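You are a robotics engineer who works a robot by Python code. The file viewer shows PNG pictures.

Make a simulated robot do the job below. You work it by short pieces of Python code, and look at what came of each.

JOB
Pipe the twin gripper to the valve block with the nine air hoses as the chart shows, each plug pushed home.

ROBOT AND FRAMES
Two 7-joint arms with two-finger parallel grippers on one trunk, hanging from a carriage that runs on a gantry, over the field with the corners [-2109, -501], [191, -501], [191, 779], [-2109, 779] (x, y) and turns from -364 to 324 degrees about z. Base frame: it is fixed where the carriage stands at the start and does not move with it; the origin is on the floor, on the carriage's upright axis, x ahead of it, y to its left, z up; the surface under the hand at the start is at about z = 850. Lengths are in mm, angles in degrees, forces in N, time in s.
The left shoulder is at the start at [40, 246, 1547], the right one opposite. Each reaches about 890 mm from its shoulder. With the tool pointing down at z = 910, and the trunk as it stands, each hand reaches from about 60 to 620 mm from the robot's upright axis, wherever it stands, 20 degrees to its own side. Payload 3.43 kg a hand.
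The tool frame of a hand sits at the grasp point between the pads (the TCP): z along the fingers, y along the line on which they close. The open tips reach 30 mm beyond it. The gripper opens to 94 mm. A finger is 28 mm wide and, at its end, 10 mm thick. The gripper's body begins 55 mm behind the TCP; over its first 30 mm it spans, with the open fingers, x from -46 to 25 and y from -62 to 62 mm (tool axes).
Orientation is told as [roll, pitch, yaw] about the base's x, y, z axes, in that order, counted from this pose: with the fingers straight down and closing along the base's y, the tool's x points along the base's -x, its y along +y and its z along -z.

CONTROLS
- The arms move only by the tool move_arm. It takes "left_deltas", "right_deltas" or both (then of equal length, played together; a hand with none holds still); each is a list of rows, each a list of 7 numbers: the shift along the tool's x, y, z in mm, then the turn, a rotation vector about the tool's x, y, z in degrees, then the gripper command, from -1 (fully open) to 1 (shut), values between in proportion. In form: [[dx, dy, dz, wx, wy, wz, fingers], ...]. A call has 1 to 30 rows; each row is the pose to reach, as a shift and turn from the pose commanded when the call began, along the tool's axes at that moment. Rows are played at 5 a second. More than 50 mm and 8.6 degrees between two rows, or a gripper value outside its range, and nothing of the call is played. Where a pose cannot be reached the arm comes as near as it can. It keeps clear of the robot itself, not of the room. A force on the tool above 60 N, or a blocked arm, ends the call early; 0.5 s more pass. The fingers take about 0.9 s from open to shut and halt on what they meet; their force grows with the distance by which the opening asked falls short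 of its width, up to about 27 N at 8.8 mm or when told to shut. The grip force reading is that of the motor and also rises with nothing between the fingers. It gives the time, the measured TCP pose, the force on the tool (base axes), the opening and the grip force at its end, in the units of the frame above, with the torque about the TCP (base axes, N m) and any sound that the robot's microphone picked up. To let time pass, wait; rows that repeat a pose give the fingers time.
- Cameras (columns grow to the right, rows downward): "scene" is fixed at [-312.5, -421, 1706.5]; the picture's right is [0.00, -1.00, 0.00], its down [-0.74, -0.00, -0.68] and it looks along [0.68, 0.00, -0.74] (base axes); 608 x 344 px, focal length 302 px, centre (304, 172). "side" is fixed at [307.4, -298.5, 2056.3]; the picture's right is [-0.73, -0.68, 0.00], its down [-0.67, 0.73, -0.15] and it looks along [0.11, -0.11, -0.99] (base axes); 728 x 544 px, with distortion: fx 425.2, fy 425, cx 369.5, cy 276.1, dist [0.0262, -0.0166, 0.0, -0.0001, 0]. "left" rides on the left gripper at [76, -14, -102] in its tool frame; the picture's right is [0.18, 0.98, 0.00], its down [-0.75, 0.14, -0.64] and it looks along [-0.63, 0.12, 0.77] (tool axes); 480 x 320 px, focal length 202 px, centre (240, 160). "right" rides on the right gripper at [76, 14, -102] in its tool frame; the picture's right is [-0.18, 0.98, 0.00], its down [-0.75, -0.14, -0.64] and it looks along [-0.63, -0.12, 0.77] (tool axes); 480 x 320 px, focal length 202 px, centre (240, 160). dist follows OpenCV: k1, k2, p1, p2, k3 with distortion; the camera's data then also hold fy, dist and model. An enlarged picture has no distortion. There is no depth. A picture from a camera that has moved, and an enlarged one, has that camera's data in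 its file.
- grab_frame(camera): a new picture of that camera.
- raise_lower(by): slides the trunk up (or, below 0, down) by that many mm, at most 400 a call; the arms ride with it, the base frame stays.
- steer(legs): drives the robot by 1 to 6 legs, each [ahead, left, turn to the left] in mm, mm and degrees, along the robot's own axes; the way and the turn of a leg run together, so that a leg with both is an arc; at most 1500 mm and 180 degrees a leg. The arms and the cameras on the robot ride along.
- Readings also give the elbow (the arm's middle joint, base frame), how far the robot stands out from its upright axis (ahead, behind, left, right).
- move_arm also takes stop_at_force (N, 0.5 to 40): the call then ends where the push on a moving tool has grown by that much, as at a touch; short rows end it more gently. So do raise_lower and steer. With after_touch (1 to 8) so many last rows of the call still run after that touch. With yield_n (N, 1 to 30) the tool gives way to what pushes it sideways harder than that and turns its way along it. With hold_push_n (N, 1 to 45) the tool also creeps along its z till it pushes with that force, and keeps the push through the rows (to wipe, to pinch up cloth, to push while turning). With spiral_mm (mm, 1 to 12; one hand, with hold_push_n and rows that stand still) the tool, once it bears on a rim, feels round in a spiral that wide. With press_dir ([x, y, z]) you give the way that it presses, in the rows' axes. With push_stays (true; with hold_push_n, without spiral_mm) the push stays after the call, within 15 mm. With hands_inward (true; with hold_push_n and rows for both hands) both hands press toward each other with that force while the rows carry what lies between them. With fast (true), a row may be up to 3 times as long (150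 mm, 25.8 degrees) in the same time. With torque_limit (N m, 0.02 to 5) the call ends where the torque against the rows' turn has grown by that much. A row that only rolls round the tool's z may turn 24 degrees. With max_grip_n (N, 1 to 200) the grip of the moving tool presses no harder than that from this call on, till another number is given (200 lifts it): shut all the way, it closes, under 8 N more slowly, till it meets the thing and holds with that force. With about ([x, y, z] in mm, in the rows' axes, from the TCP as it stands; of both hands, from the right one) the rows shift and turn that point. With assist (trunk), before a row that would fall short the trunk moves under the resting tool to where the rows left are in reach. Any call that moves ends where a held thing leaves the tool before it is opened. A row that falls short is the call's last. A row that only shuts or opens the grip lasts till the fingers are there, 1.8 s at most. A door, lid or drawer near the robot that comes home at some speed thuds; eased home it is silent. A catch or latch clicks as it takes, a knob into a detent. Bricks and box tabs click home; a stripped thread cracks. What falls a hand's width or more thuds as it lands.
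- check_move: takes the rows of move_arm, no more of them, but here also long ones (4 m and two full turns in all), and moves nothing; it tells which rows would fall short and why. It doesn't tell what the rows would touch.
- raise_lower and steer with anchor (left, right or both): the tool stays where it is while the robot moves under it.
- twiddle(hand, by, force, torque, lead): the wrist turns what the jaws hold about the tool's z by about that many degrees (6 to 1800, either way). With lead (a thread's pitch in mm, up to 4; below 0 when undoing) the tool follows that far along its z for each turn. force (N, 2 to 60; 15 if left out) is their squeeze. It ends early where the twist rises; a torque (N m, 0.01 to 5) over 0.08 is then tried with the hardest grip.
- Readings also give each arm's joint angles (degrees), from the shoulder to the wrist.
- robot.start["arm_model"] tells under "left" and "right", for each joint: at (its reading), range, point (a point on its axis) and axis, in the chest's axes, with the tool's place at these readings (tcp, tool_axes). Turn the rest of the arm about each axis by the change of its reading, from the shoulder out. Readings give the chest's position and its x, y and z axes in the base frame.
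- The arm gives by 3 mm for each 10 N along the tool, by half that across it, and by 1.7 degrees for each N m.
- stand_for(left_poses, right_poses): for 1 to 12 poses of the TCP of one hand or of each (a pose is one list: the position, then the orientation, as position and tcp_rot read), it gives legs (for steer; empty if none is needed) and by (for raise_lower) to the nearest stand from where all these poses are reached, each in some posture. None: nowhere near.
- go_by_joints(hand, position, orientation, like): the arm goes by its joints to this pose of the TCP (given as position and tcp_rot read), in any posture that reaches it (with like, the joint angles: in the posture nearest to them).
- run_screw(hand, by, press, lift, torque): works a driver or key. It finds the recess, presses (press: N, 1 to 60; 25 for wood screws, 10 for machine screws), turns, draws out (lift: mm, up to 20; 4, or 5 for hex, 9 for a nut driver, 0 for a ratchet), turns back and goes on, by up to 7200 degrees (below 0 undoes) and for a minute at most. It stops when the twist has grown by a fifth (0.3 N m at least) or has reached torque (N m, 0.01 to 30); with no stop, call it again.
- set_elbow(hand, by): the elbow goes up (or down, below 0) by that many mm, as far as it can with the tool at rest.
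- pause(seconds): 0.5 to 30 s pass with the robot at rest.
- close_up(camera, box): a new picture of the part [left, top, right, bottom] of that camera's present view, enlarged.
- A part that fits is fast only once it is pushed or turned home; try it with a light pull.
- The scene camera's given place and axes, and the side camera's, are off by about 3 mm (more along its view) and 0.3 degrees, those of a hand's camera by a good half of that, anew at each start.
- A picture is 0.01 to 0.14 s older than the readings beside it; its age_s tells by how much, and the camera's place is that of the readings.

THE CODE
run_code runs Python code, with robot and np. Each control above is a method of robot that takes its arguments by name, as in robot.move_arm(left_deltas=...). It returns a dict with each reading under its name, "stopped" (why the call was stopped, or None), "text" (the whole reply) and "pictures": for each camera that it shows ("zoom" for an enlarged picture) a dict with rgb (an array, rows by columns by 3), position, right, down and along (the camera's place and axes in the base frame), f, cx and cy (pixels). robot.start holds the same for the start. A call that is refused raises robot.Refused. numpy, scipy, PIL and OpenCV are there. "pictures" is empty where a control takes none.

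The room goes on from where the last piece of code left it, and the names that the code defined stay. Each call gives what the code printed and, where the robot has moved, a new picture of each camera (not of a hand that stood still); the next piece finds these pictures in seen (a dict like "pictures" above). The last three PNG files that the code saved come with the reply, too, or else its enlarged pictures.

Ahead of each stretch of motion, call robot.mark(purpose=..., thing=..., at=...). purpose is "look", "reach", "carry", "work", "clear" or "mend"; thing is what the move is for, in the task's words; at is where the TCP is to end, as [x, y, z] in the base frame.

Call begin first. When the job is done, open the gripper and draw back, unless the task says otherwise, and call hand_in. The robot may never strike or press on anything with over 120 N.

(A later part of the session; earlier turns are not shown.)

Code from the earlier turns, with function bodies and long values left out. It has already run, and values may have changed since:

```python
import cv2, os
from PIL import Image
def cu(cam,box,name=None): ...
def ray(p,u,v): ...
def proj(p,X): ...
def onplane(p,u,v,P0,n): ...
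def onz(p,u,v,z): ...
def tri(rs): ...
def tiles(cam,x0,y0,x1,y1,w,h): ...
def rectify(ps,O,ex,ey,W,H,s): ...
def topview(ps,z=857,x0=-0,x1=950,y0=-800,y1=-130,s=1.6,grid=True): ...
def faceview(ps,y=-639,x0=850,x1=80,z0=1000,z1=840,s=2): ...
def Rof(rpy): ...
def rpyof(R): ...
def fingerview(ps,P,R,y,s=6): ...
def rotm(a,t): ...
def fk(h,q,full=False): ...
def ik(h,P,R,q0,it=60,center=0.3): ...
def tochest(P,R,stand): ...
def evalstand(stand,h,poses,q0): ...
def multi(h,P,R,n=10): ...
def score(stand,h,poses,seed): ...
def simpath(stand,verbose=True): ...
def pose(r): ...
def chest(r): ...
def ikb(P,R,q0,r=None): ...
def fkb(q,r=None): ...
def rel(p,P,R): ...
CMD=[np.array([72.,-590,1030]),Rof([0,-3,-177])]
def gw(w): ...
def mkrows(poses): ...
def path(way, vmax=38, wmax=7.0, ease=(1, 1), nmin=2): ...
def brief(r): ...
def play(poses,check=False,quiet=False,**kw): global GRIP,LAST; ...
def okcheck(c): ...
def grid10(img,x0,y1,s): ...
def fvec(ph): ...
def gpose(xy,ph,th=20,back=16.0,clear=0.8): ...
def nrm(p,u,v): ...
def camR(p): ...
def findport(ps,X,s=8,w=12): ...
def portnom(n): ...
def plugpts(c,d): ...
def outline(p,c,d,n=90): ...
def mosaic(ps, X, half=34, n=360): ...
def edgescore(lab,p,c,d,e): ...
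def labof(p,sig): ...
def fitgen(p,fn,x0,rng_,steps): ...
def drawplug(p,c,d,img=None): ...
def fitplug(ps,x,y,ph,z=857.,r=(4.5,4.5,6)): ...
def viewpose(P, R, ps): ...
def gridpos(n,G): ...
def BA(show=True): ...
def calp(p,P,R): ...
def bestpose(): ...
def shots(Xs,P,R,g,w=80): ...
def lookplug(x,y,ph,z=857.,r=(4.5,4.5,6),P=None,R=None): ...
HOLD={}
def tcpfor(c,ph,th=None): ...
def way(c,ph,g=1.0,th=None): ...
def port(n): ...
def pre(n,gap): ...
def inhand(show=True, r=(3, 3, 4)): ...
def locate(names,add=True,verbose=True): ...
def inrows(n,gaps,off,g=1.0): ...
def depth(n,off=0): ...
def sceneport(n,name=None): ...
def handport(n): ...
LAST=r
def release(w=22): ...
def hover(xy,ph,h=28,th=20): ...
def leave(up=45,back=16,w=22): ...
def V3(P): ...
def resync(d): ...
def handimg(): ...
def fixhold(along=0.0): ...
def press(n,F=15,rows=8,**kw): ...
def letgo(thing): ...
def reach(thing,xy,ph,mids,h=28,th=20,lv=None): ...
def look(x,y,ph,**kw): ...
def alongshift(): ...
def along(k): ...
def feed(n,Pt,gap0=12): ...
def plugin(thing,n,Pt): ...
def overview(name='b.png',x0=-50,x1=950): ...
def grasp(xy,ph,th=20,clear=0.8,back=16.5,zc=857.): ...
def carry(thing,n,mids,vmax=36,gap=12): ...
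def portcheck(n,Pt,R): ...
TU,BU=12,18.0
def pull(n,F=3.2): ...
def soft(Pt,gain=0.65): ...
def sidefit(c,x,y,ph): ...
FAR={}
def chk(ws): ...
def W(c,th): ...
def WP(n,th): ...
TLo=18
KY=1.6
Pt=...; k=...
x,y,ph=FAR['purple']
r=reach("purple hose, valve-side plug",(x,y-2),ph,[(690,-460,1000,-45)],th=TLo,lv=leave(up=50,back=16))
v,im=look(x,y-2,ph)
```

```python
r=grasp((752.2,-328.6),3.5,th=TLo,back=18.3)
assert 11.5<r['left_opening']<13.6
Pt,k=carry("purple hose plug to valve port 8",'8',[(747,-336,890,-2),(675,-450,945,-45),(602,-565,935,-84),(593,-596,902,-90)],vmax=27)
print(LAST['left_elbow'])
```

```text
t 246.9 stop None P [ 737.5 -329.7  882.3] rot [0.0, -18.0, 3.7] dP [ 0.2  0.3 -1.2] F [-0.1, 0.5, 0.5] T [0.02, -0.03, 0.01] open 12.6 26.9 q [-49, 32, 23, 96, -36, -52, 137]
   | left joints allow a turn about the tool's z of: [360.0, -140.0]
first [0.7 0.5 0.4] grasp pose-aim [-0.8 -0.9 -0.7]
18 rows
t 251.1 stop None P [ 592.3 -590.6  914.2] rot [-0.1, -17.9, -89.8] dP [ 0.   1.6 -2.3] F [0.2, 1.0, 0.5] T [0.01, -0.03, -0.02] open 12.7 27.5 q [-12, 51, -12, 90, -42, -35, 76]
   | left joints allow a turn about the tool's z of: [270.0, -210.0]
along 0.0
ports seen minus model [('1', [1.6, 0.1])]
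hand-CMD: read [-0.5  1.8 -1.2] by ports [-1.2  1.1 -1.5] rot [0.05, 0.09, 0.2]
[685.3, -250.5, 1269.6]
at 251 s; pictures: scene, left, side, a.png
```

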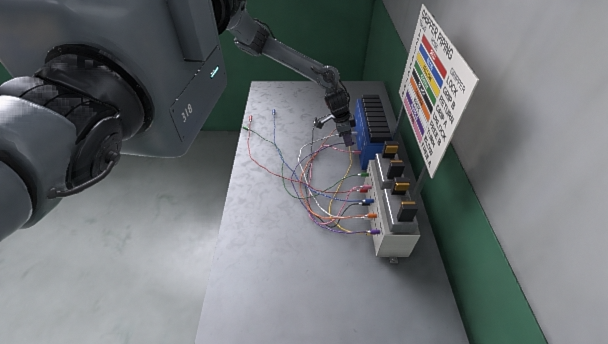

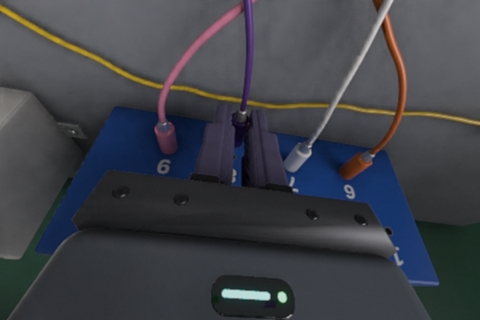

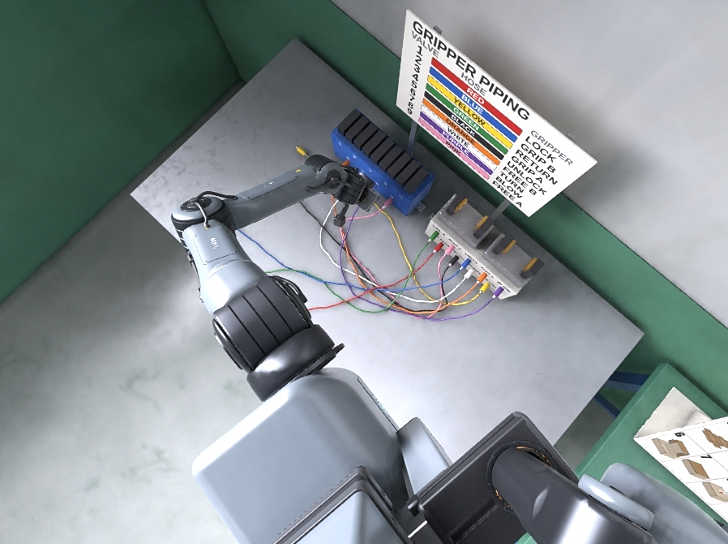

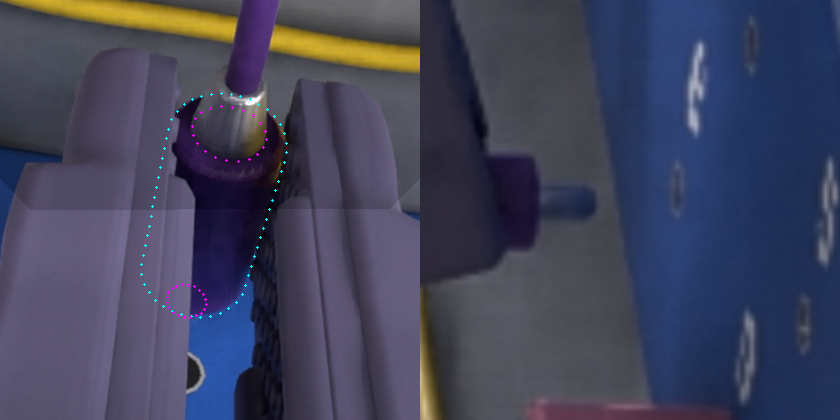

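```python
Image.fromarray(portcheck('8',Pt,bestpose()[1])).save('a.png')
```

```text
at 251 s; pictures: a.png
```

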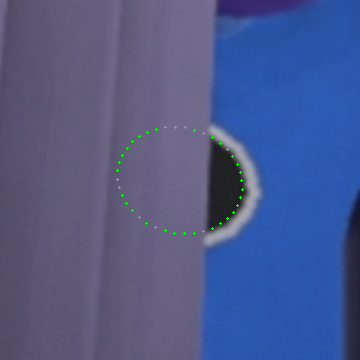

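```python
along(k+0.7)
ok=plugin("purple hose plug into valve port 8",'8',soft(Pt+[-0.1,0,-0.6],0.7))
```

```text
feed: stop None left to go [-0.1  6.3  1.1] F [-3.6, 6.1, 0.8] []
press: left to go [-0.3  0.5  0.7] F [-2.6, 13.5, 4.9] open 12.6 ['heard: snap']
pull: F [-1.9 -1.7 -1.3] moved [-0.2  0.4 -0.5]
pull: F [-1.3 -6.3 -4.8] moved [-0.2  0.4 -0.5]
SEATED
at 258 s; pictures: scene, left, side, a.png
```

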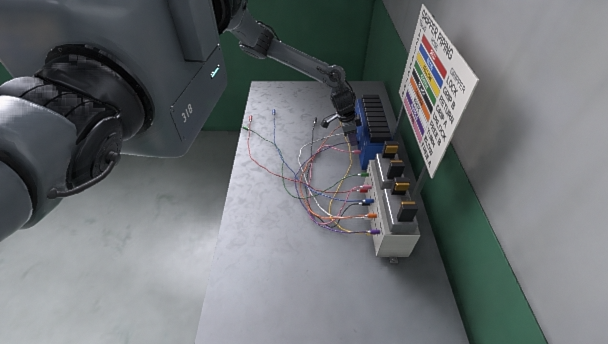

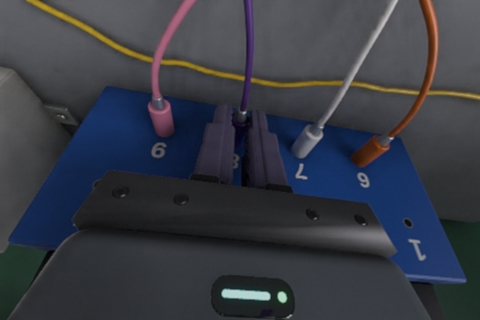

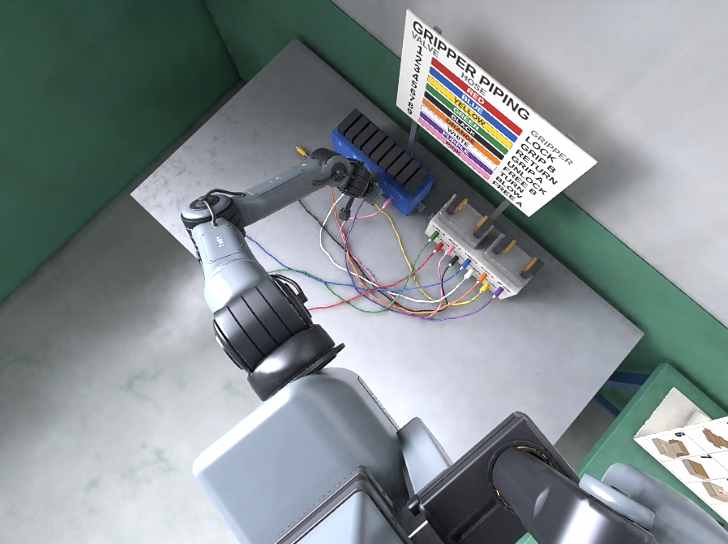

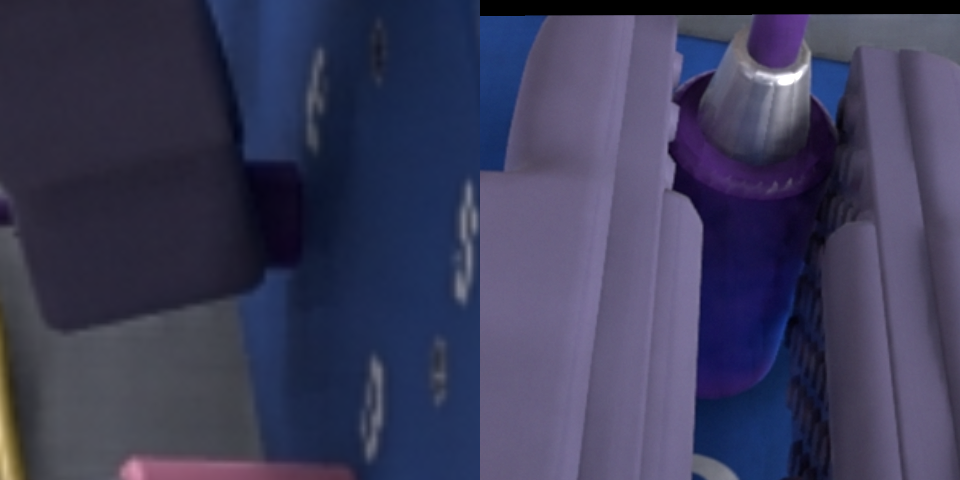

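```python
def letgo(thing):
    robot.mark(purpose="clear",thing=thing,at=V3(leave()[0]))
    Fy=LAST['left_contact_force'][1];b=CMD[0]+[0,min(0,Fy+2)/2.0,0]
    return play([(b,CMD[1].copy(),gw(22))]*2,quiet=True)
x,y,ph=FAR['black']
letgo("purple hose plug in valve port 8")
r=reach("black hose, valve-side plug",(x,y-2.5),ph,[(680,-520,1000,-50)],th=TU,lv=leave(up=50,back=16))
v,im=look(x,y-2.5,ph);print(LAST['left_elbow'])
Image.fromarray(np.hstack([im,cv2.resize(sceneport('8'),(360,360))])).save('a.png');T=overview('b.png',x0=100,x1=950)
```

```text
16 rows
t 262.3 stop None P [ 771.8 -469.   909.6] rot [0.2, -11.7, -9.8] dP [ 1.4 -0.8 -1.5] F [-0.1, 0.1, 0.3] T [0.04, -0.01, -0.01] open 23.8 0.0 q [-27, 48, 17, 80, -56, -42, 139]
   | left joints allow a turn about the tool's z of: [350.0, -280.0]
plug [ 777.9 -472.9   -8.8] 3.52 pose-CMD [ 0.7 -0.6 -0. ]
[689.0, -186.9, 1280.2]
at 262 s; pictures: scene, left, side, a.png, b.png
```

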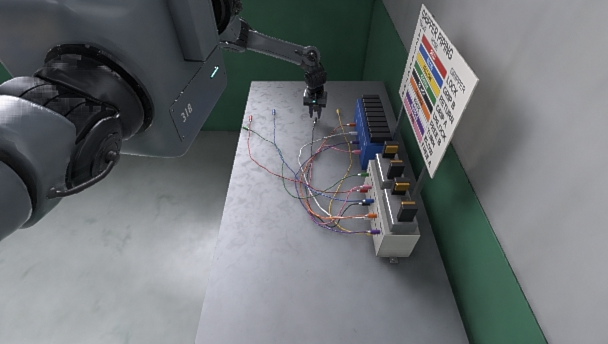

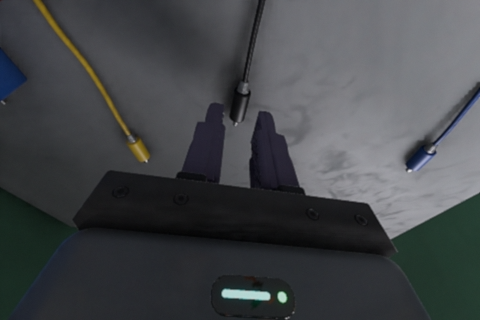

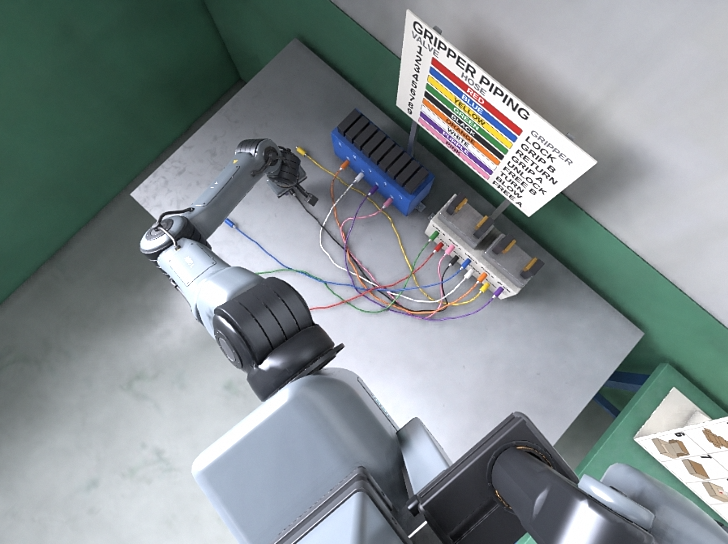

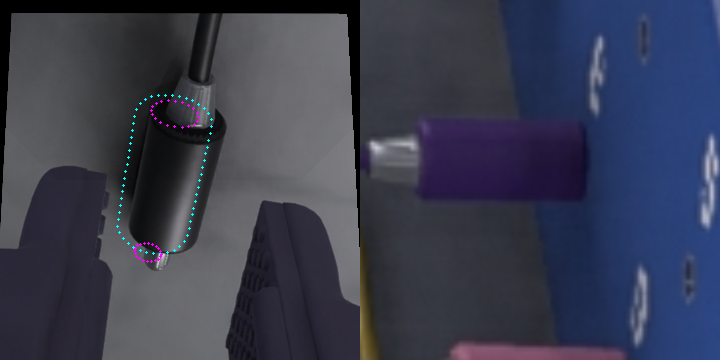

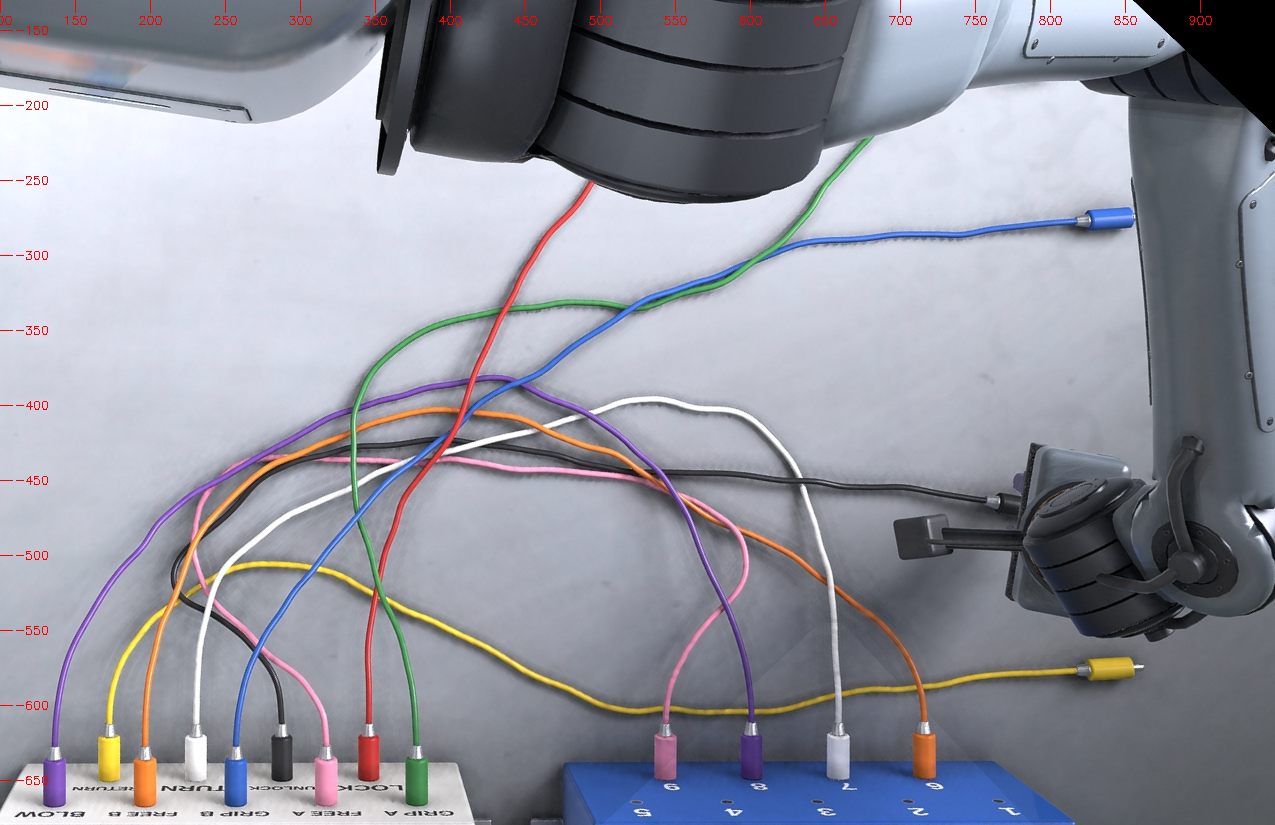

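```python
r=grasp((778.4,-470.5),-9.4,th=TU,back=BU)
assert 11.5<r['left_opening']<13.6
Pt,k=carry("black hose plug to valve port 5",'5',[(773,-470,892,-13),(660,-475,975,-50),(530,-535,980,-82),(509,-588,952,-90)],vmax=28)
print(LAST['left_elbow'])
Image.fromarray(portcheck('5',Pt,bestpose()[1])).save('b.png')
```

```text
t 265.1 stop None P [ 768.6 -469.4  882.2] rot [-0.1, -11.9, -9.3] dP [ 2.1 -0.9 -0.9] F [0.0, -0.7, -0.3] T [0.0, 0.02, 0.03] open 12.6 26.8 q [-25, 46, 13, 75, -50, -42, 134]
   | left joints allow a turn about the tool's z of: [350.0, -280.0]
first [ 1.5 -0.3 -0.1] grasp pose-aim [ 0.9 -0.9  0.1]
17 rows
t 269.0 stop None P [ 509.3 -597.6  968.3] rot [0.0, -11.8, -89.9] dP [ 1.  -1.6  0.4] F [-0.8, -0.7, -0.8] T [-0.02, 0.01, -0.02] open 12.6 27.0 q [0, 47, -14, 98, -67, -47, 98]
   | left joints allow a turn about the tool's z of: [290.0, -250.0]
along 0.5
ports seen minus model [('1', [-1.4, 0.2]), ('2', [-1.1, 0.1]), ('3', [-0.9, 0.1]), ('4', [-0.6, 0.1])]
hand-CMD: read [ 1.2 -1.2  0.6] by ports [ 1.7 -0.7  0.9] rot [0.19, -0.09, 0.1]
[662.1, -289.8, 1253.1]
at 269 s; pictures: scene, left, side, a.png, b.png
```

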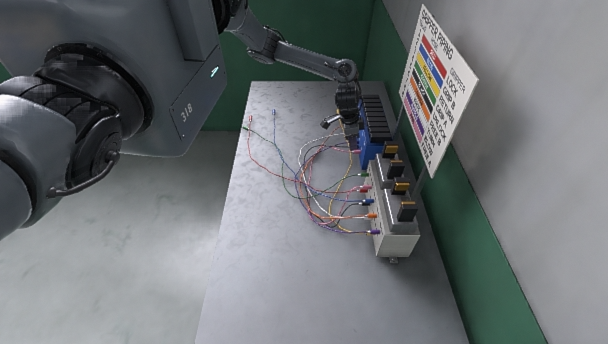

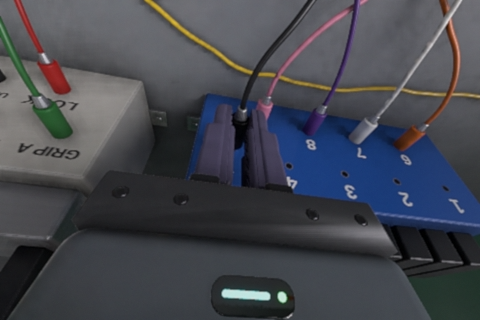

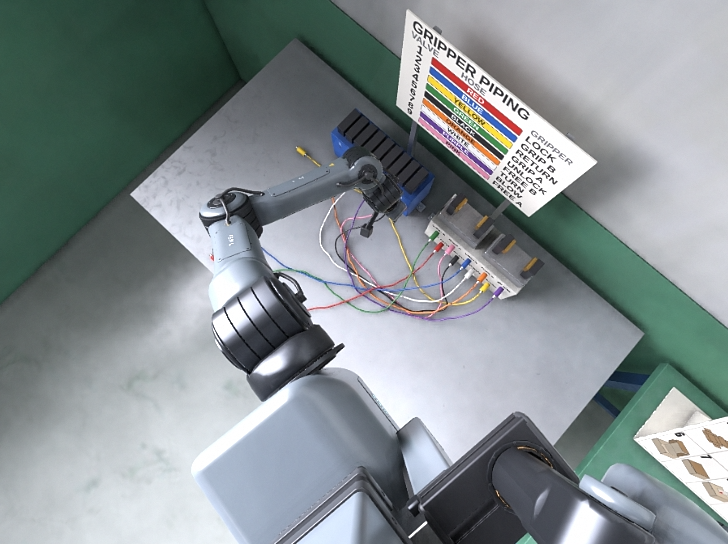

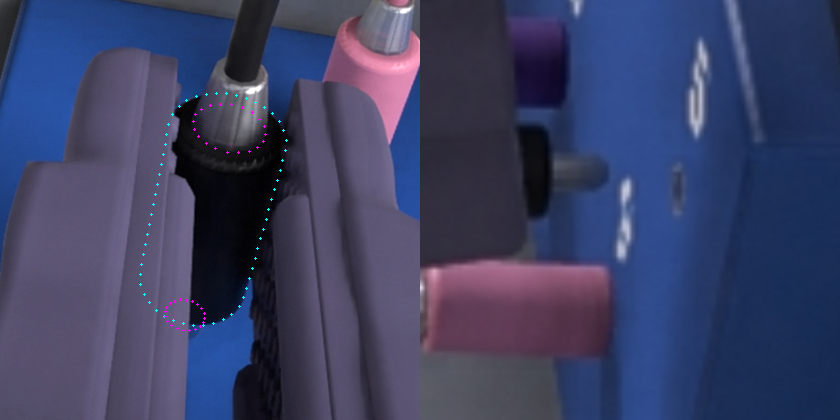

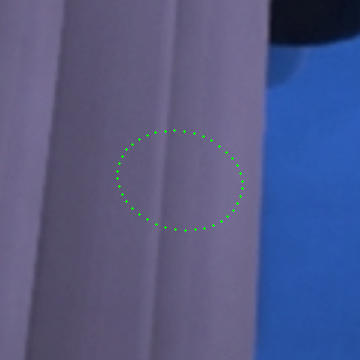

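```python
along(k)
ok=plugin("black hose plug into valve port 5",'5',soft(Pt+[0,0,0.2],0.7))
```

```text
feed: stop stopped in row 7 (le left to go [ 0.4  8.9 -0.5] F [0.6, -0.6, 2.2] []
NOT SEATED
at 271 s; pictures: scene, left, side, a.png
```

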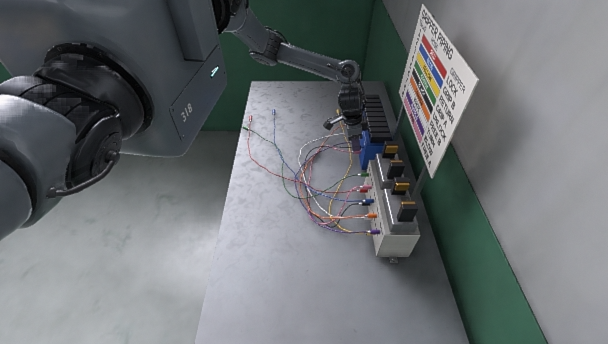

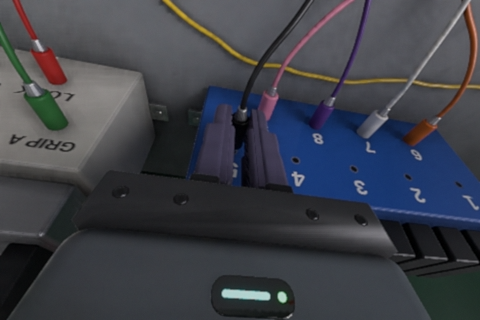

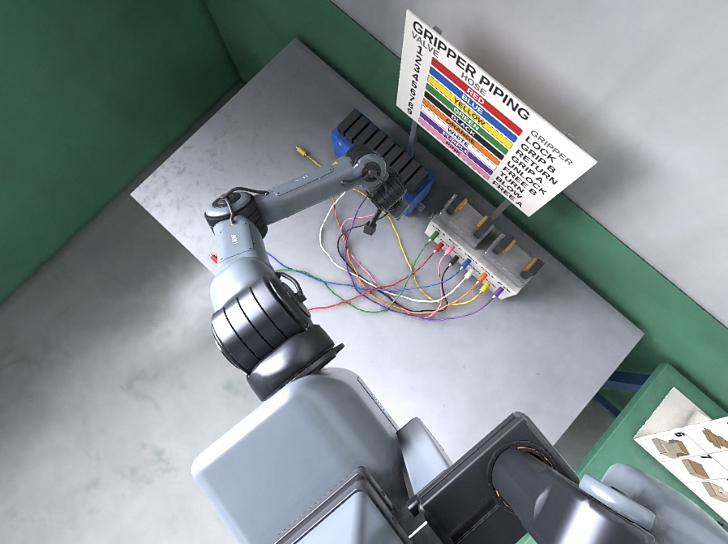

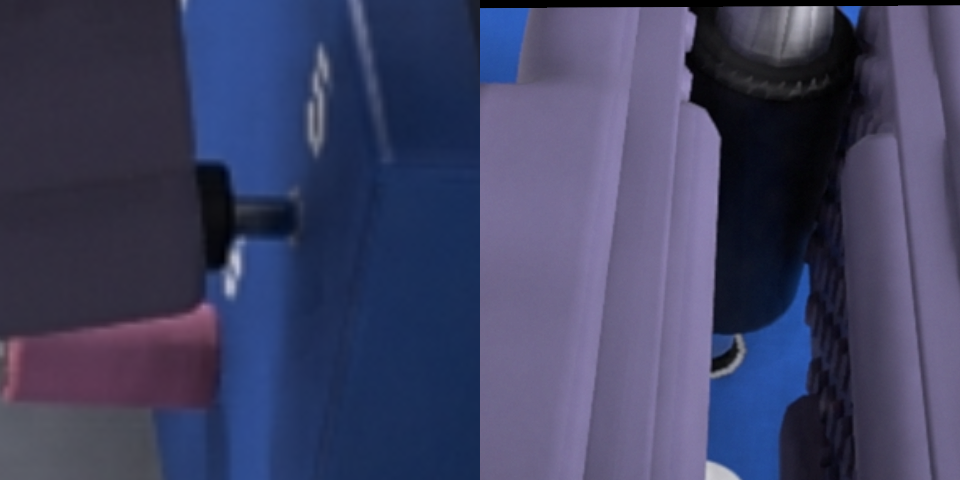

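```python
def refeed(n,d):
    robot.mark(purpose="work",thing="hose plug into port "+n,at=V3(tcpfor(pre(n,-8.3),-90)))
    b=CMD[0]+np.array(d,float);Rk=CMD[1].copy()
    ps=[(b,Rk,1)]*2+[(b+[0,-s,0.1*max(0,s-1.5)],Rk,1) for s in np.arange(0.7,6.8,0.75)]
    r=play(ps,stop_at_force=10,quiet=True)
    P,R,g=bestpose();e=P+R@HOLD['c']-pre(n,-8.3)
    print('feed: stop',r['stopped'] and r['stopped'][:20],'left to go',e,'F',r['left_contact_force'])
    if r['stopped']:
        CMD[1]=Rk;CMD[0]=np.array([b[0],P[1]-r['left_contact_force'][1]/KY,b[2]])
    ok=False
    if e[1]<7.9 and not r['stopped']:
        s,e,r=press(n)
        if s: ok=pull(n)
    print('SEATED' if ok else 'NOT SEATED')
    Image.fromarray(np.hstack([sceneport(n),handport(n)])).save('a.png');return ok
ok=refeed('5',[-0.2,0,0.9])
```

```text
feed: stop None left to go [-0.3  6.  -0.6] F [1.9, 5.1, -1.6]
press: left to go [-0.2 -0.7  0.5] F [1.0, 11.6, 0.2] open 12.6 ['heard: snap']
pull: F [ 1.8 -5.2 -8.5] moved [-0.2  0.3 -0.4]
SEATED
at 276 s; pictures: scene, left, side, a.png
```

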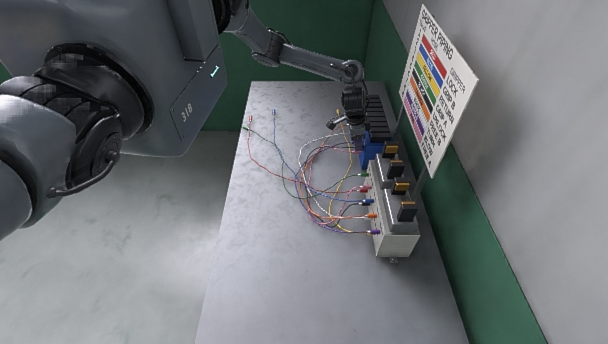

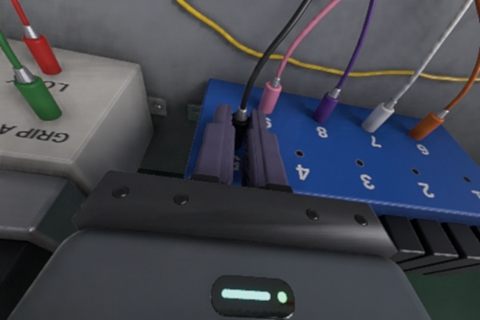

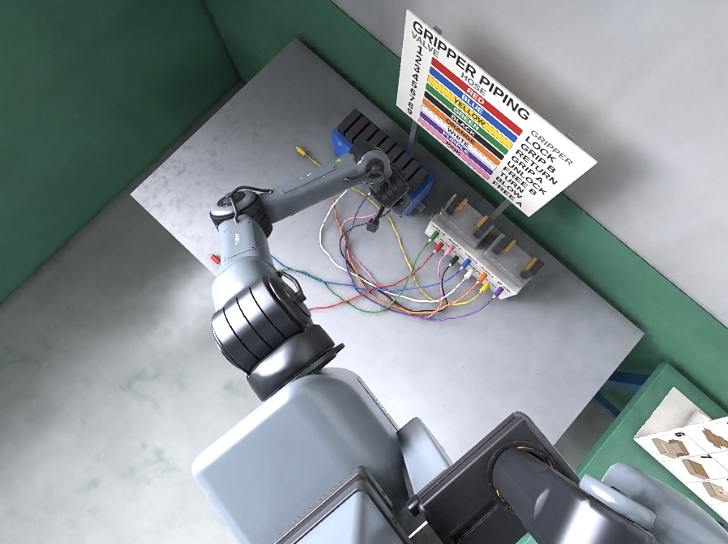

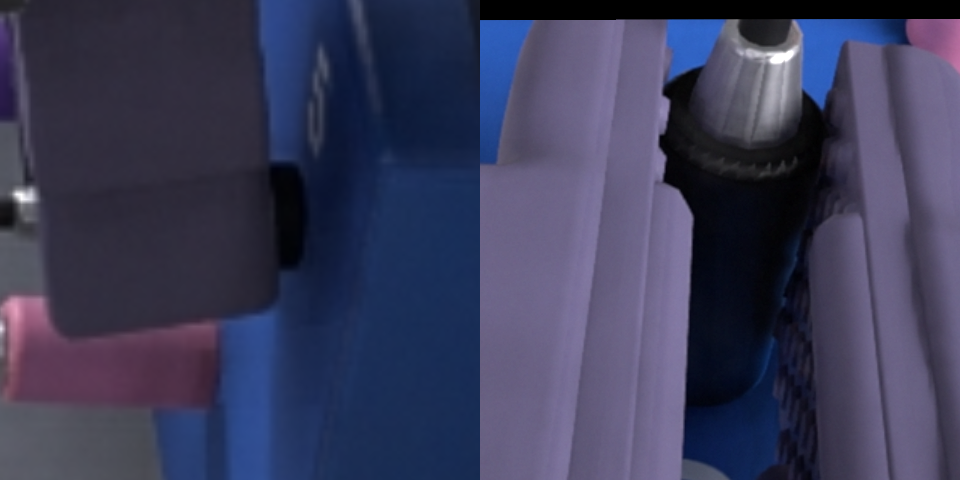

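```python
KY=1.7
FAR['yellow'],_=sidefit('yellow',*FAR['yellow'])
x,y,ph=FAR['yellow']
letgo("black hose plug in valve port 5")
r=reach("yellow hose, valve-side plug",(x,y-2.8),ph,[(680,-560,1020,-50),(815,-575,975,-3)],th=TU,lv=leave(up=38,back=11))
v,im=look(x,y-2.8,ph);print(LAST['left_elbow'])
Image.fromarray(np.hstack([im,cv2.resize(sceneport('5'),(360,360))])).save('a.png');T=overview('b.png',x0=100,x1=950)
```

```text
yellow [ 839.3 -575.6    3.4] 6.5
18 rows
t 281.4 stop None P [ 830.8 -580.   912.1] rot [0.1, -12.2, 3.4] dP [ 0.  -1.1  1. ] F [-0.1, -0.2, -0.6] T [0.01, 0.03, 0.05] open 23.7 0.0 q [11, 52, -8, 42, -56, -38, 140]
   | left joints allow a turn about the tool's z of: [360.0, -260.0]
plug [ 840.3 -578.6    3.1] 6.27 pose-CMD [-0.3 -1.   0.8]
[677.7, -332.9, 1289.0]
at 281 s; pictures: scene, left, side, a.png, b.png
```

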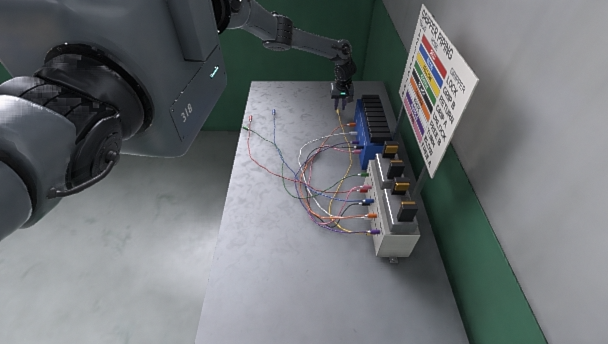

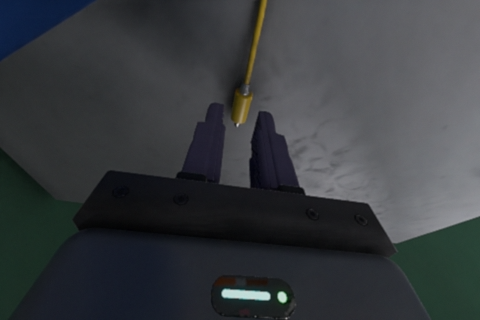

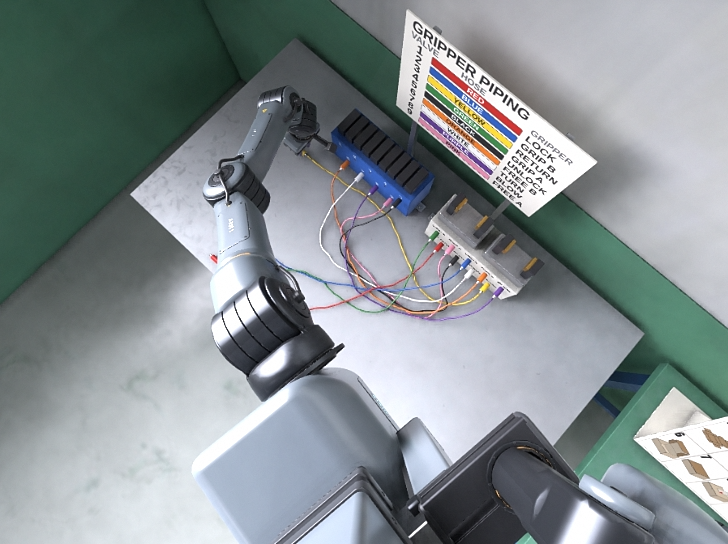

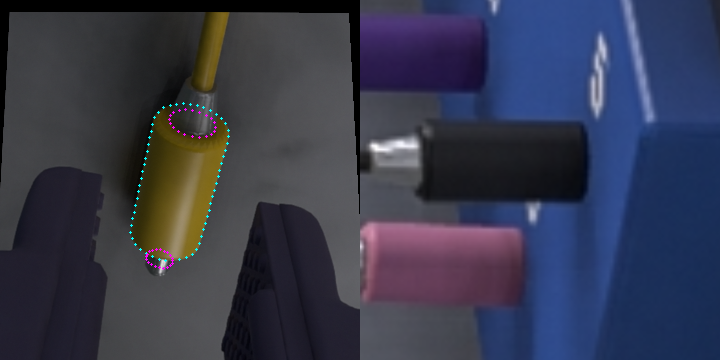

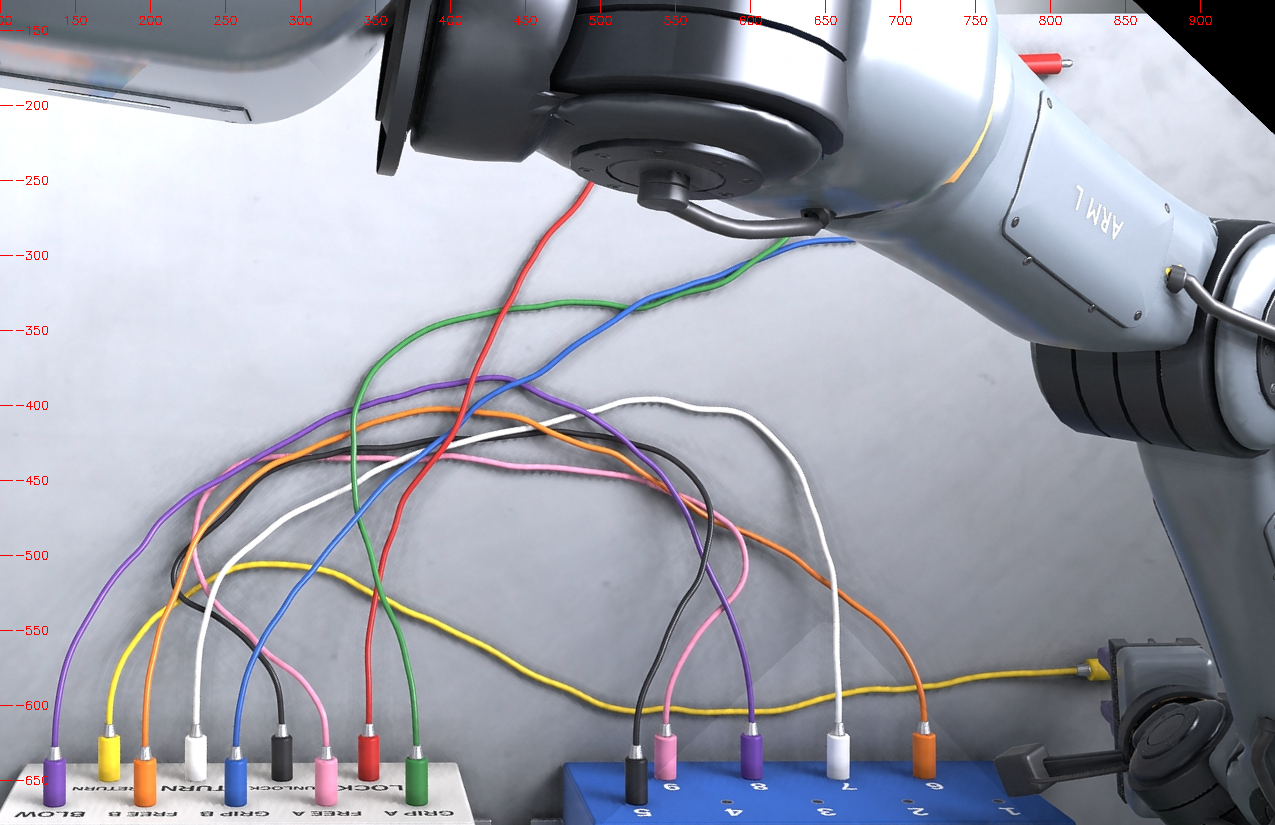

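```python
r=grasp((840.3,-578.6),3.2,th=TU,back=17.7)
assert 11.5<r['left_opening']<13.6
Pt,k=carry("yellow hose plug to valve port 3",'3',[(834,-564,875,-2),(778,-503,900,-30),(692,-480,945,-63),(630,-530,962,-84),(621,-585,947,-90)],vmax=25)
print(LAST['left_elbow'])
Image.fromarray(portcheck('3',Pt,bestpose()[1])).save('b.png')
```

```text
t 284.3 stop None P [ 830.3 -579.1  882.1] rot [0.0, -12.2, 3.4] dP [-1.8 -0.  -0.8] F [-0.9, -0.7, -0.3] T [-0.01, 0.0, -0.04] open 12.5 26.9 q [16, 49, -11, 34, -49, -36, 133]
   | left joints allow a turn about the tool's z of: [360.0, -250.0]
first [-2.  -0.1  0.3] grasp pose-aim [ 0.8 -0.5 -0.5]
19 rows
t 288.6 stop None P [ 620.  -594.3  967.6] rot [-0.1, -11.9, -90.0] dP [-0.3  2.  -0.3] F [0.0, 0.5, -0.9] T [-0.01, 0.01, 0.0] open 12.6 27.2 q [-5, 62, -16, 92, -56, -29, 92]
   | left joints allow a turn about the tool's z of: [280.0, -360.0]
along -2.0
ports seen minus model [('1', [0.8, -1.4]), ('2', [0.4, -1.4]), ('4', [-0.2, -1.3])]
hand-CMD: read [-1.   2.1 -0.4] by ports [-1.   1.4  0.4] rot [-0.01, 0.09, -0.01]
[714.1, -283.0, 1323.2]
at 289 s; pictures: scene, left, side, a.png, b.png
```

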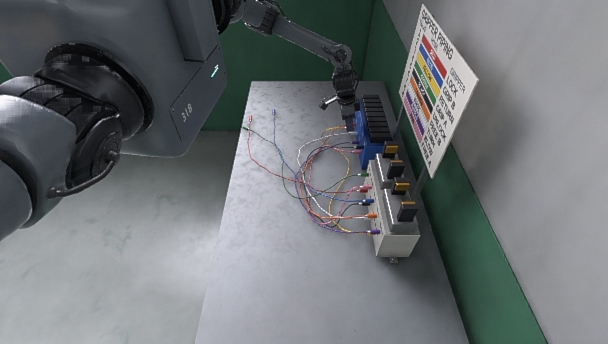

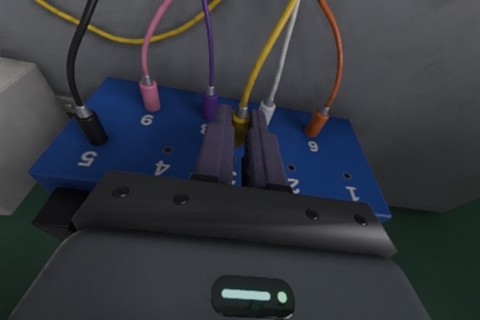

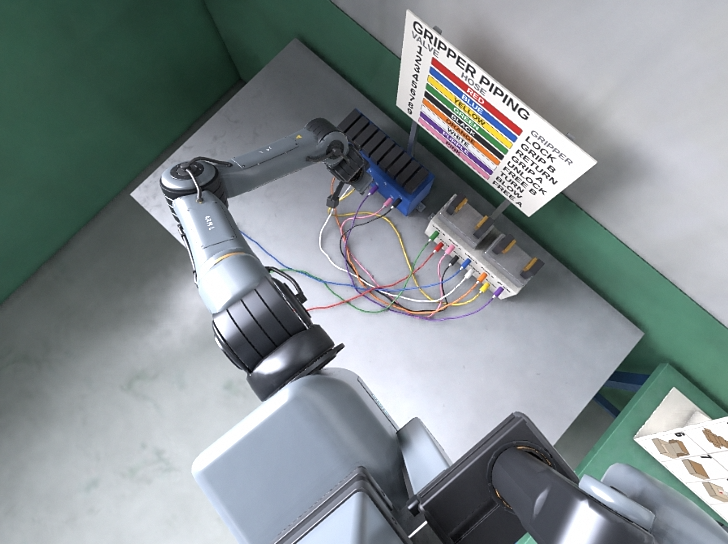

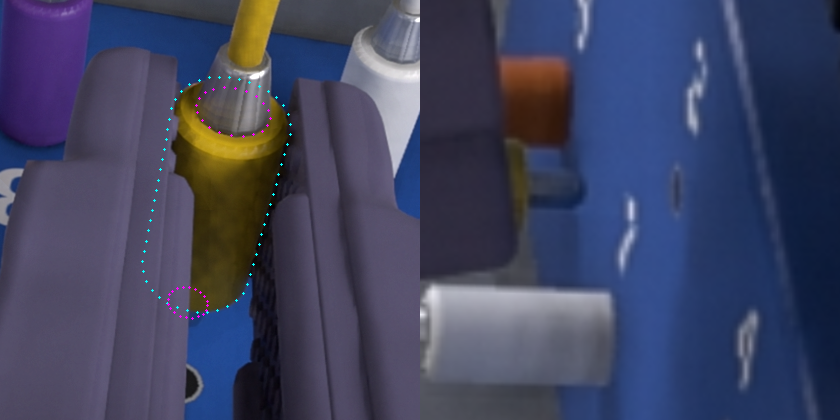

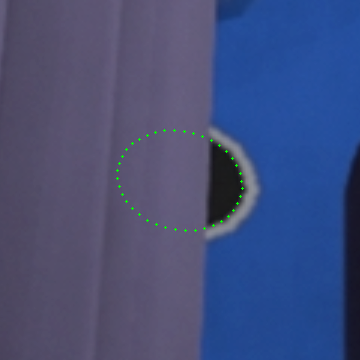

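```python
along(k+0.4)
ok=plugin("yellow hose plug into valve port 3",'3',soft(Pt+[0,0,-0.3],0.65))
```

```text
feed: stop None left to go [0.6 5.4 1. ] F [0.9, 6.8, 2.9] []
press: left to go [ 0.  -0.7  0.4] F [-0.8, 12.8, 6.5] open 12.6 ['heard: snap']
pull: F [-0.  -5.4 -5.5] moved [-0.1  0.4 -0.3]
SEATED
at 294 s; pictures: scene, left, side, a.png
```

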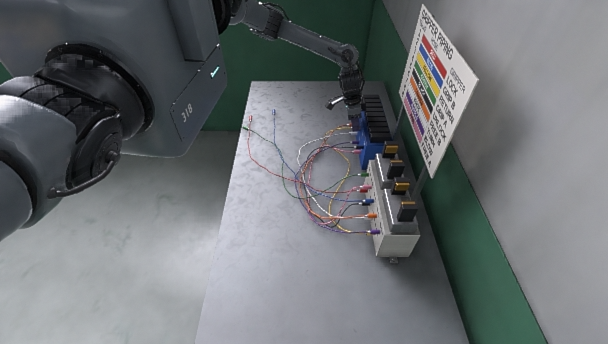

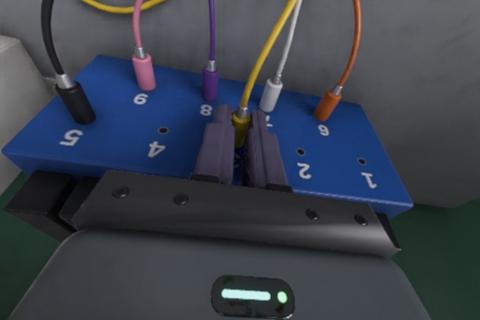

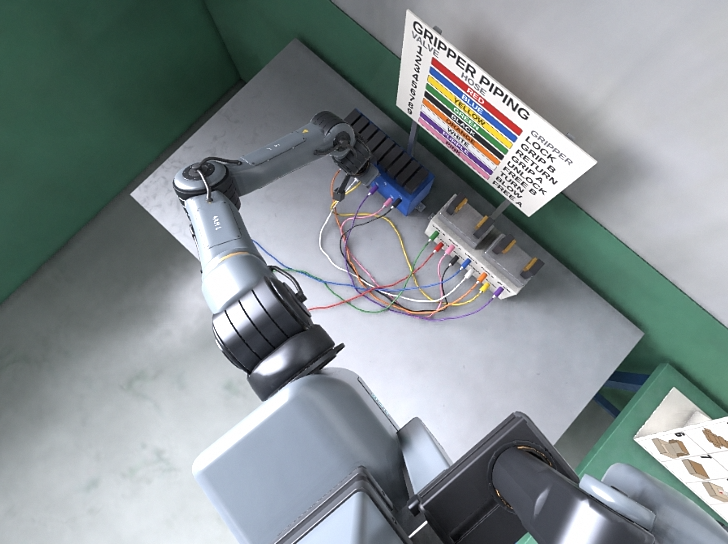

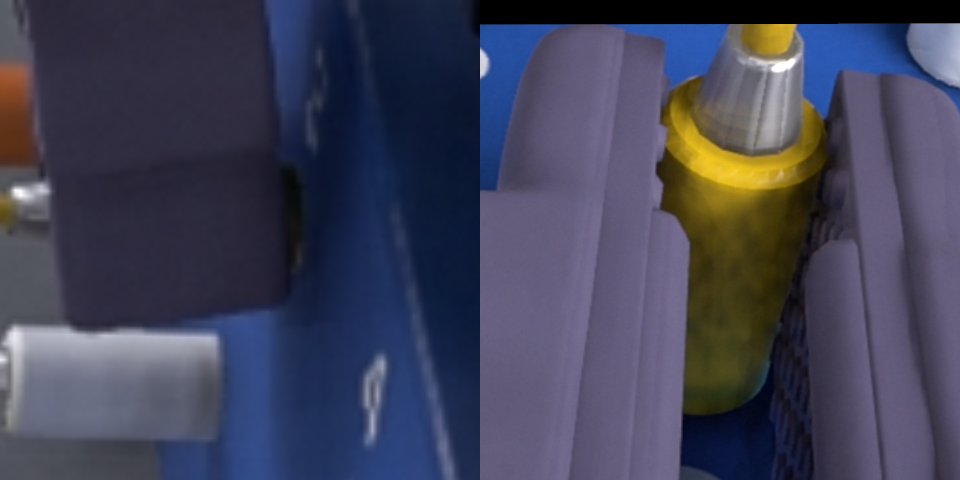

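```python
KY=1.85
x,y,ph=FAR['blue']
letgo("yellow hose plug in valve port 3")
r=reach("blue hose, valve-side plug",(x,y-3),ph,[(720,-440,1015,-45)],th=TU,lv=leave(up=38,back=11))
v,im=look(x,y-3,ph);print(LAST['left_elbow'])
Image.fromarray(np.hstack([im,cv2.resize(sceneport('3'),(360,360))])).save('a.png');T=overview('b.png',x0=100,x1=950)
```

```text
17 rows
t 298.7 stop None P [ 830.9 -278.1  909.9] rot [0.1, -11.9, 4.2] dP [-0.2  0.9 -1.2] F [0.9, 0.2, -0.3] T [0.02, 0.01, 0.0] open 23.5 0.1 q [-48, 27, 45, 84, -52, -41, 124]
   | left joints allow a turn about the tool's z of: [320.0, -280.0]
plug [ 839.9 -278.6    4.3] 6.5 pose-CMD [-0.9  1.1 -0.9]
[626.7, -50.3, 1280.7]
at 299 s; pictures: scene, left, side, a.png, b.png
```

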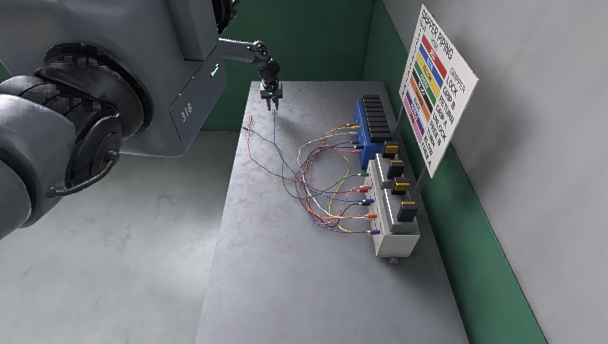

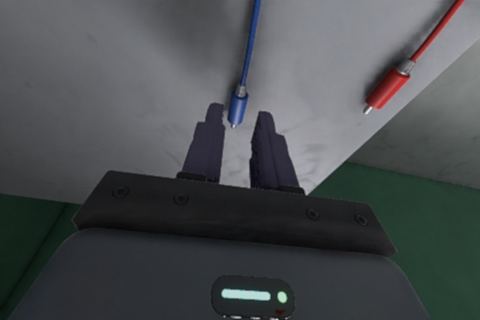

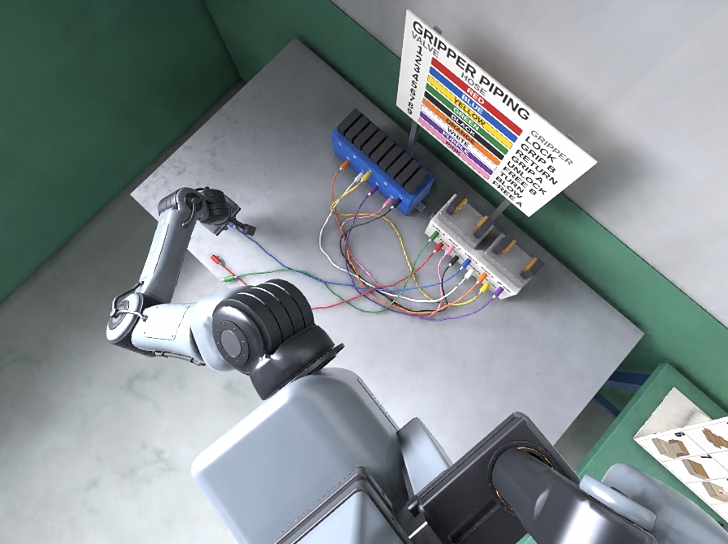

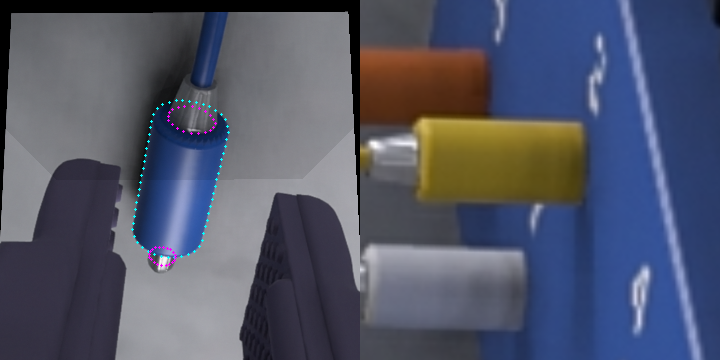

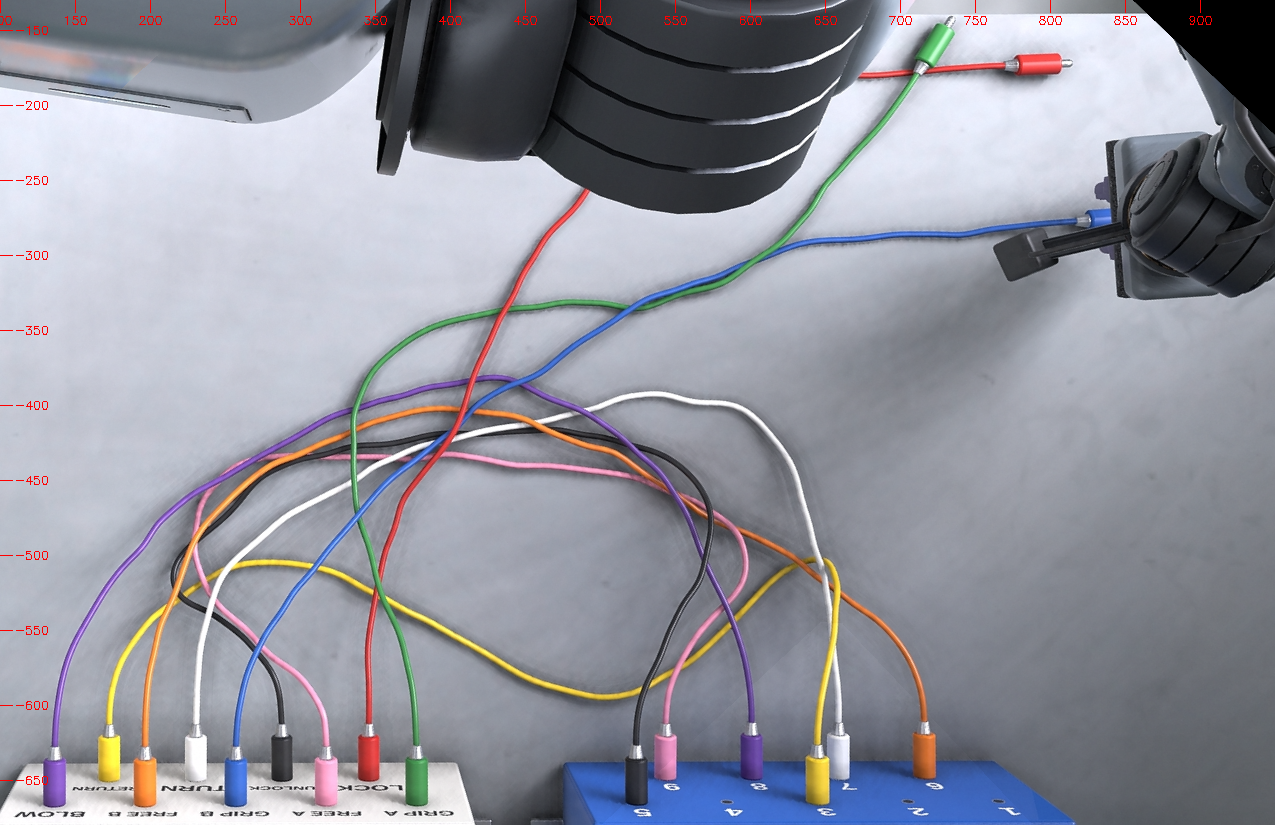

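```python
r=grasp((840.2,-278.6),4.3,th=TU,back=18.3)
assert 11.5<r['left_opening']<13.6
Pt,k=carry("blue hose plug to valve port 2",'2',[(834,-290,882,-2),(768,-410,930,-42),(692,-530,958,-80),(677,-585,947,-90)],vmax=26)
print(LAST['left_elbow'])
Image.fromarray(portcheck('2',Pt,bestpose()[1])).save('b.png')
```

```text
t 301.6 stop None P [ 827.6 -278.1  883.6] rot [0.2, -11.9, 4.2] dP [-2.5 -0.2 -0.5] F [0.1, 0.1, 0.2] T [0.0, 0.01, -0.01] open 12.7 27.2 q [-46, 27, 42, 80, -47, -40, 120]
   | left joints allow a turn about the tool's z of: [360.0, -270.0]
first [-0.7 -1.6 -2.1] grasp pose-aim [-1.5  0.3  0.8]
18 rows
t 305.7 stop None P [ 676.5 -597.2  967.2] rot [-0.1, -12.0, -89.7] dP [ 0.2 -1.5 -0.7] F [-0.3, 0.2, -0.2] T [0.01, 0.01, 0.01] open 12.7 27.4 q [-10, 54, 3, 83, -62, -32, 76]
   | left joints allow a turn about the tool's z of: [270.0, -360.0]
along 1.0
ports seen minus model [('1', [0.1, -0.1]), ('4', [0.4, 0.2])]
hand-CMD: read [-0.3 -1.4 -0.2] by ports [-0.5 -1.2 -0.2] rot [-0.03, 0.05, 0.31]
[699.5, -258.1, 1290.0]
at 306 s; pictures: scene, left, side, a.png, b.png
```

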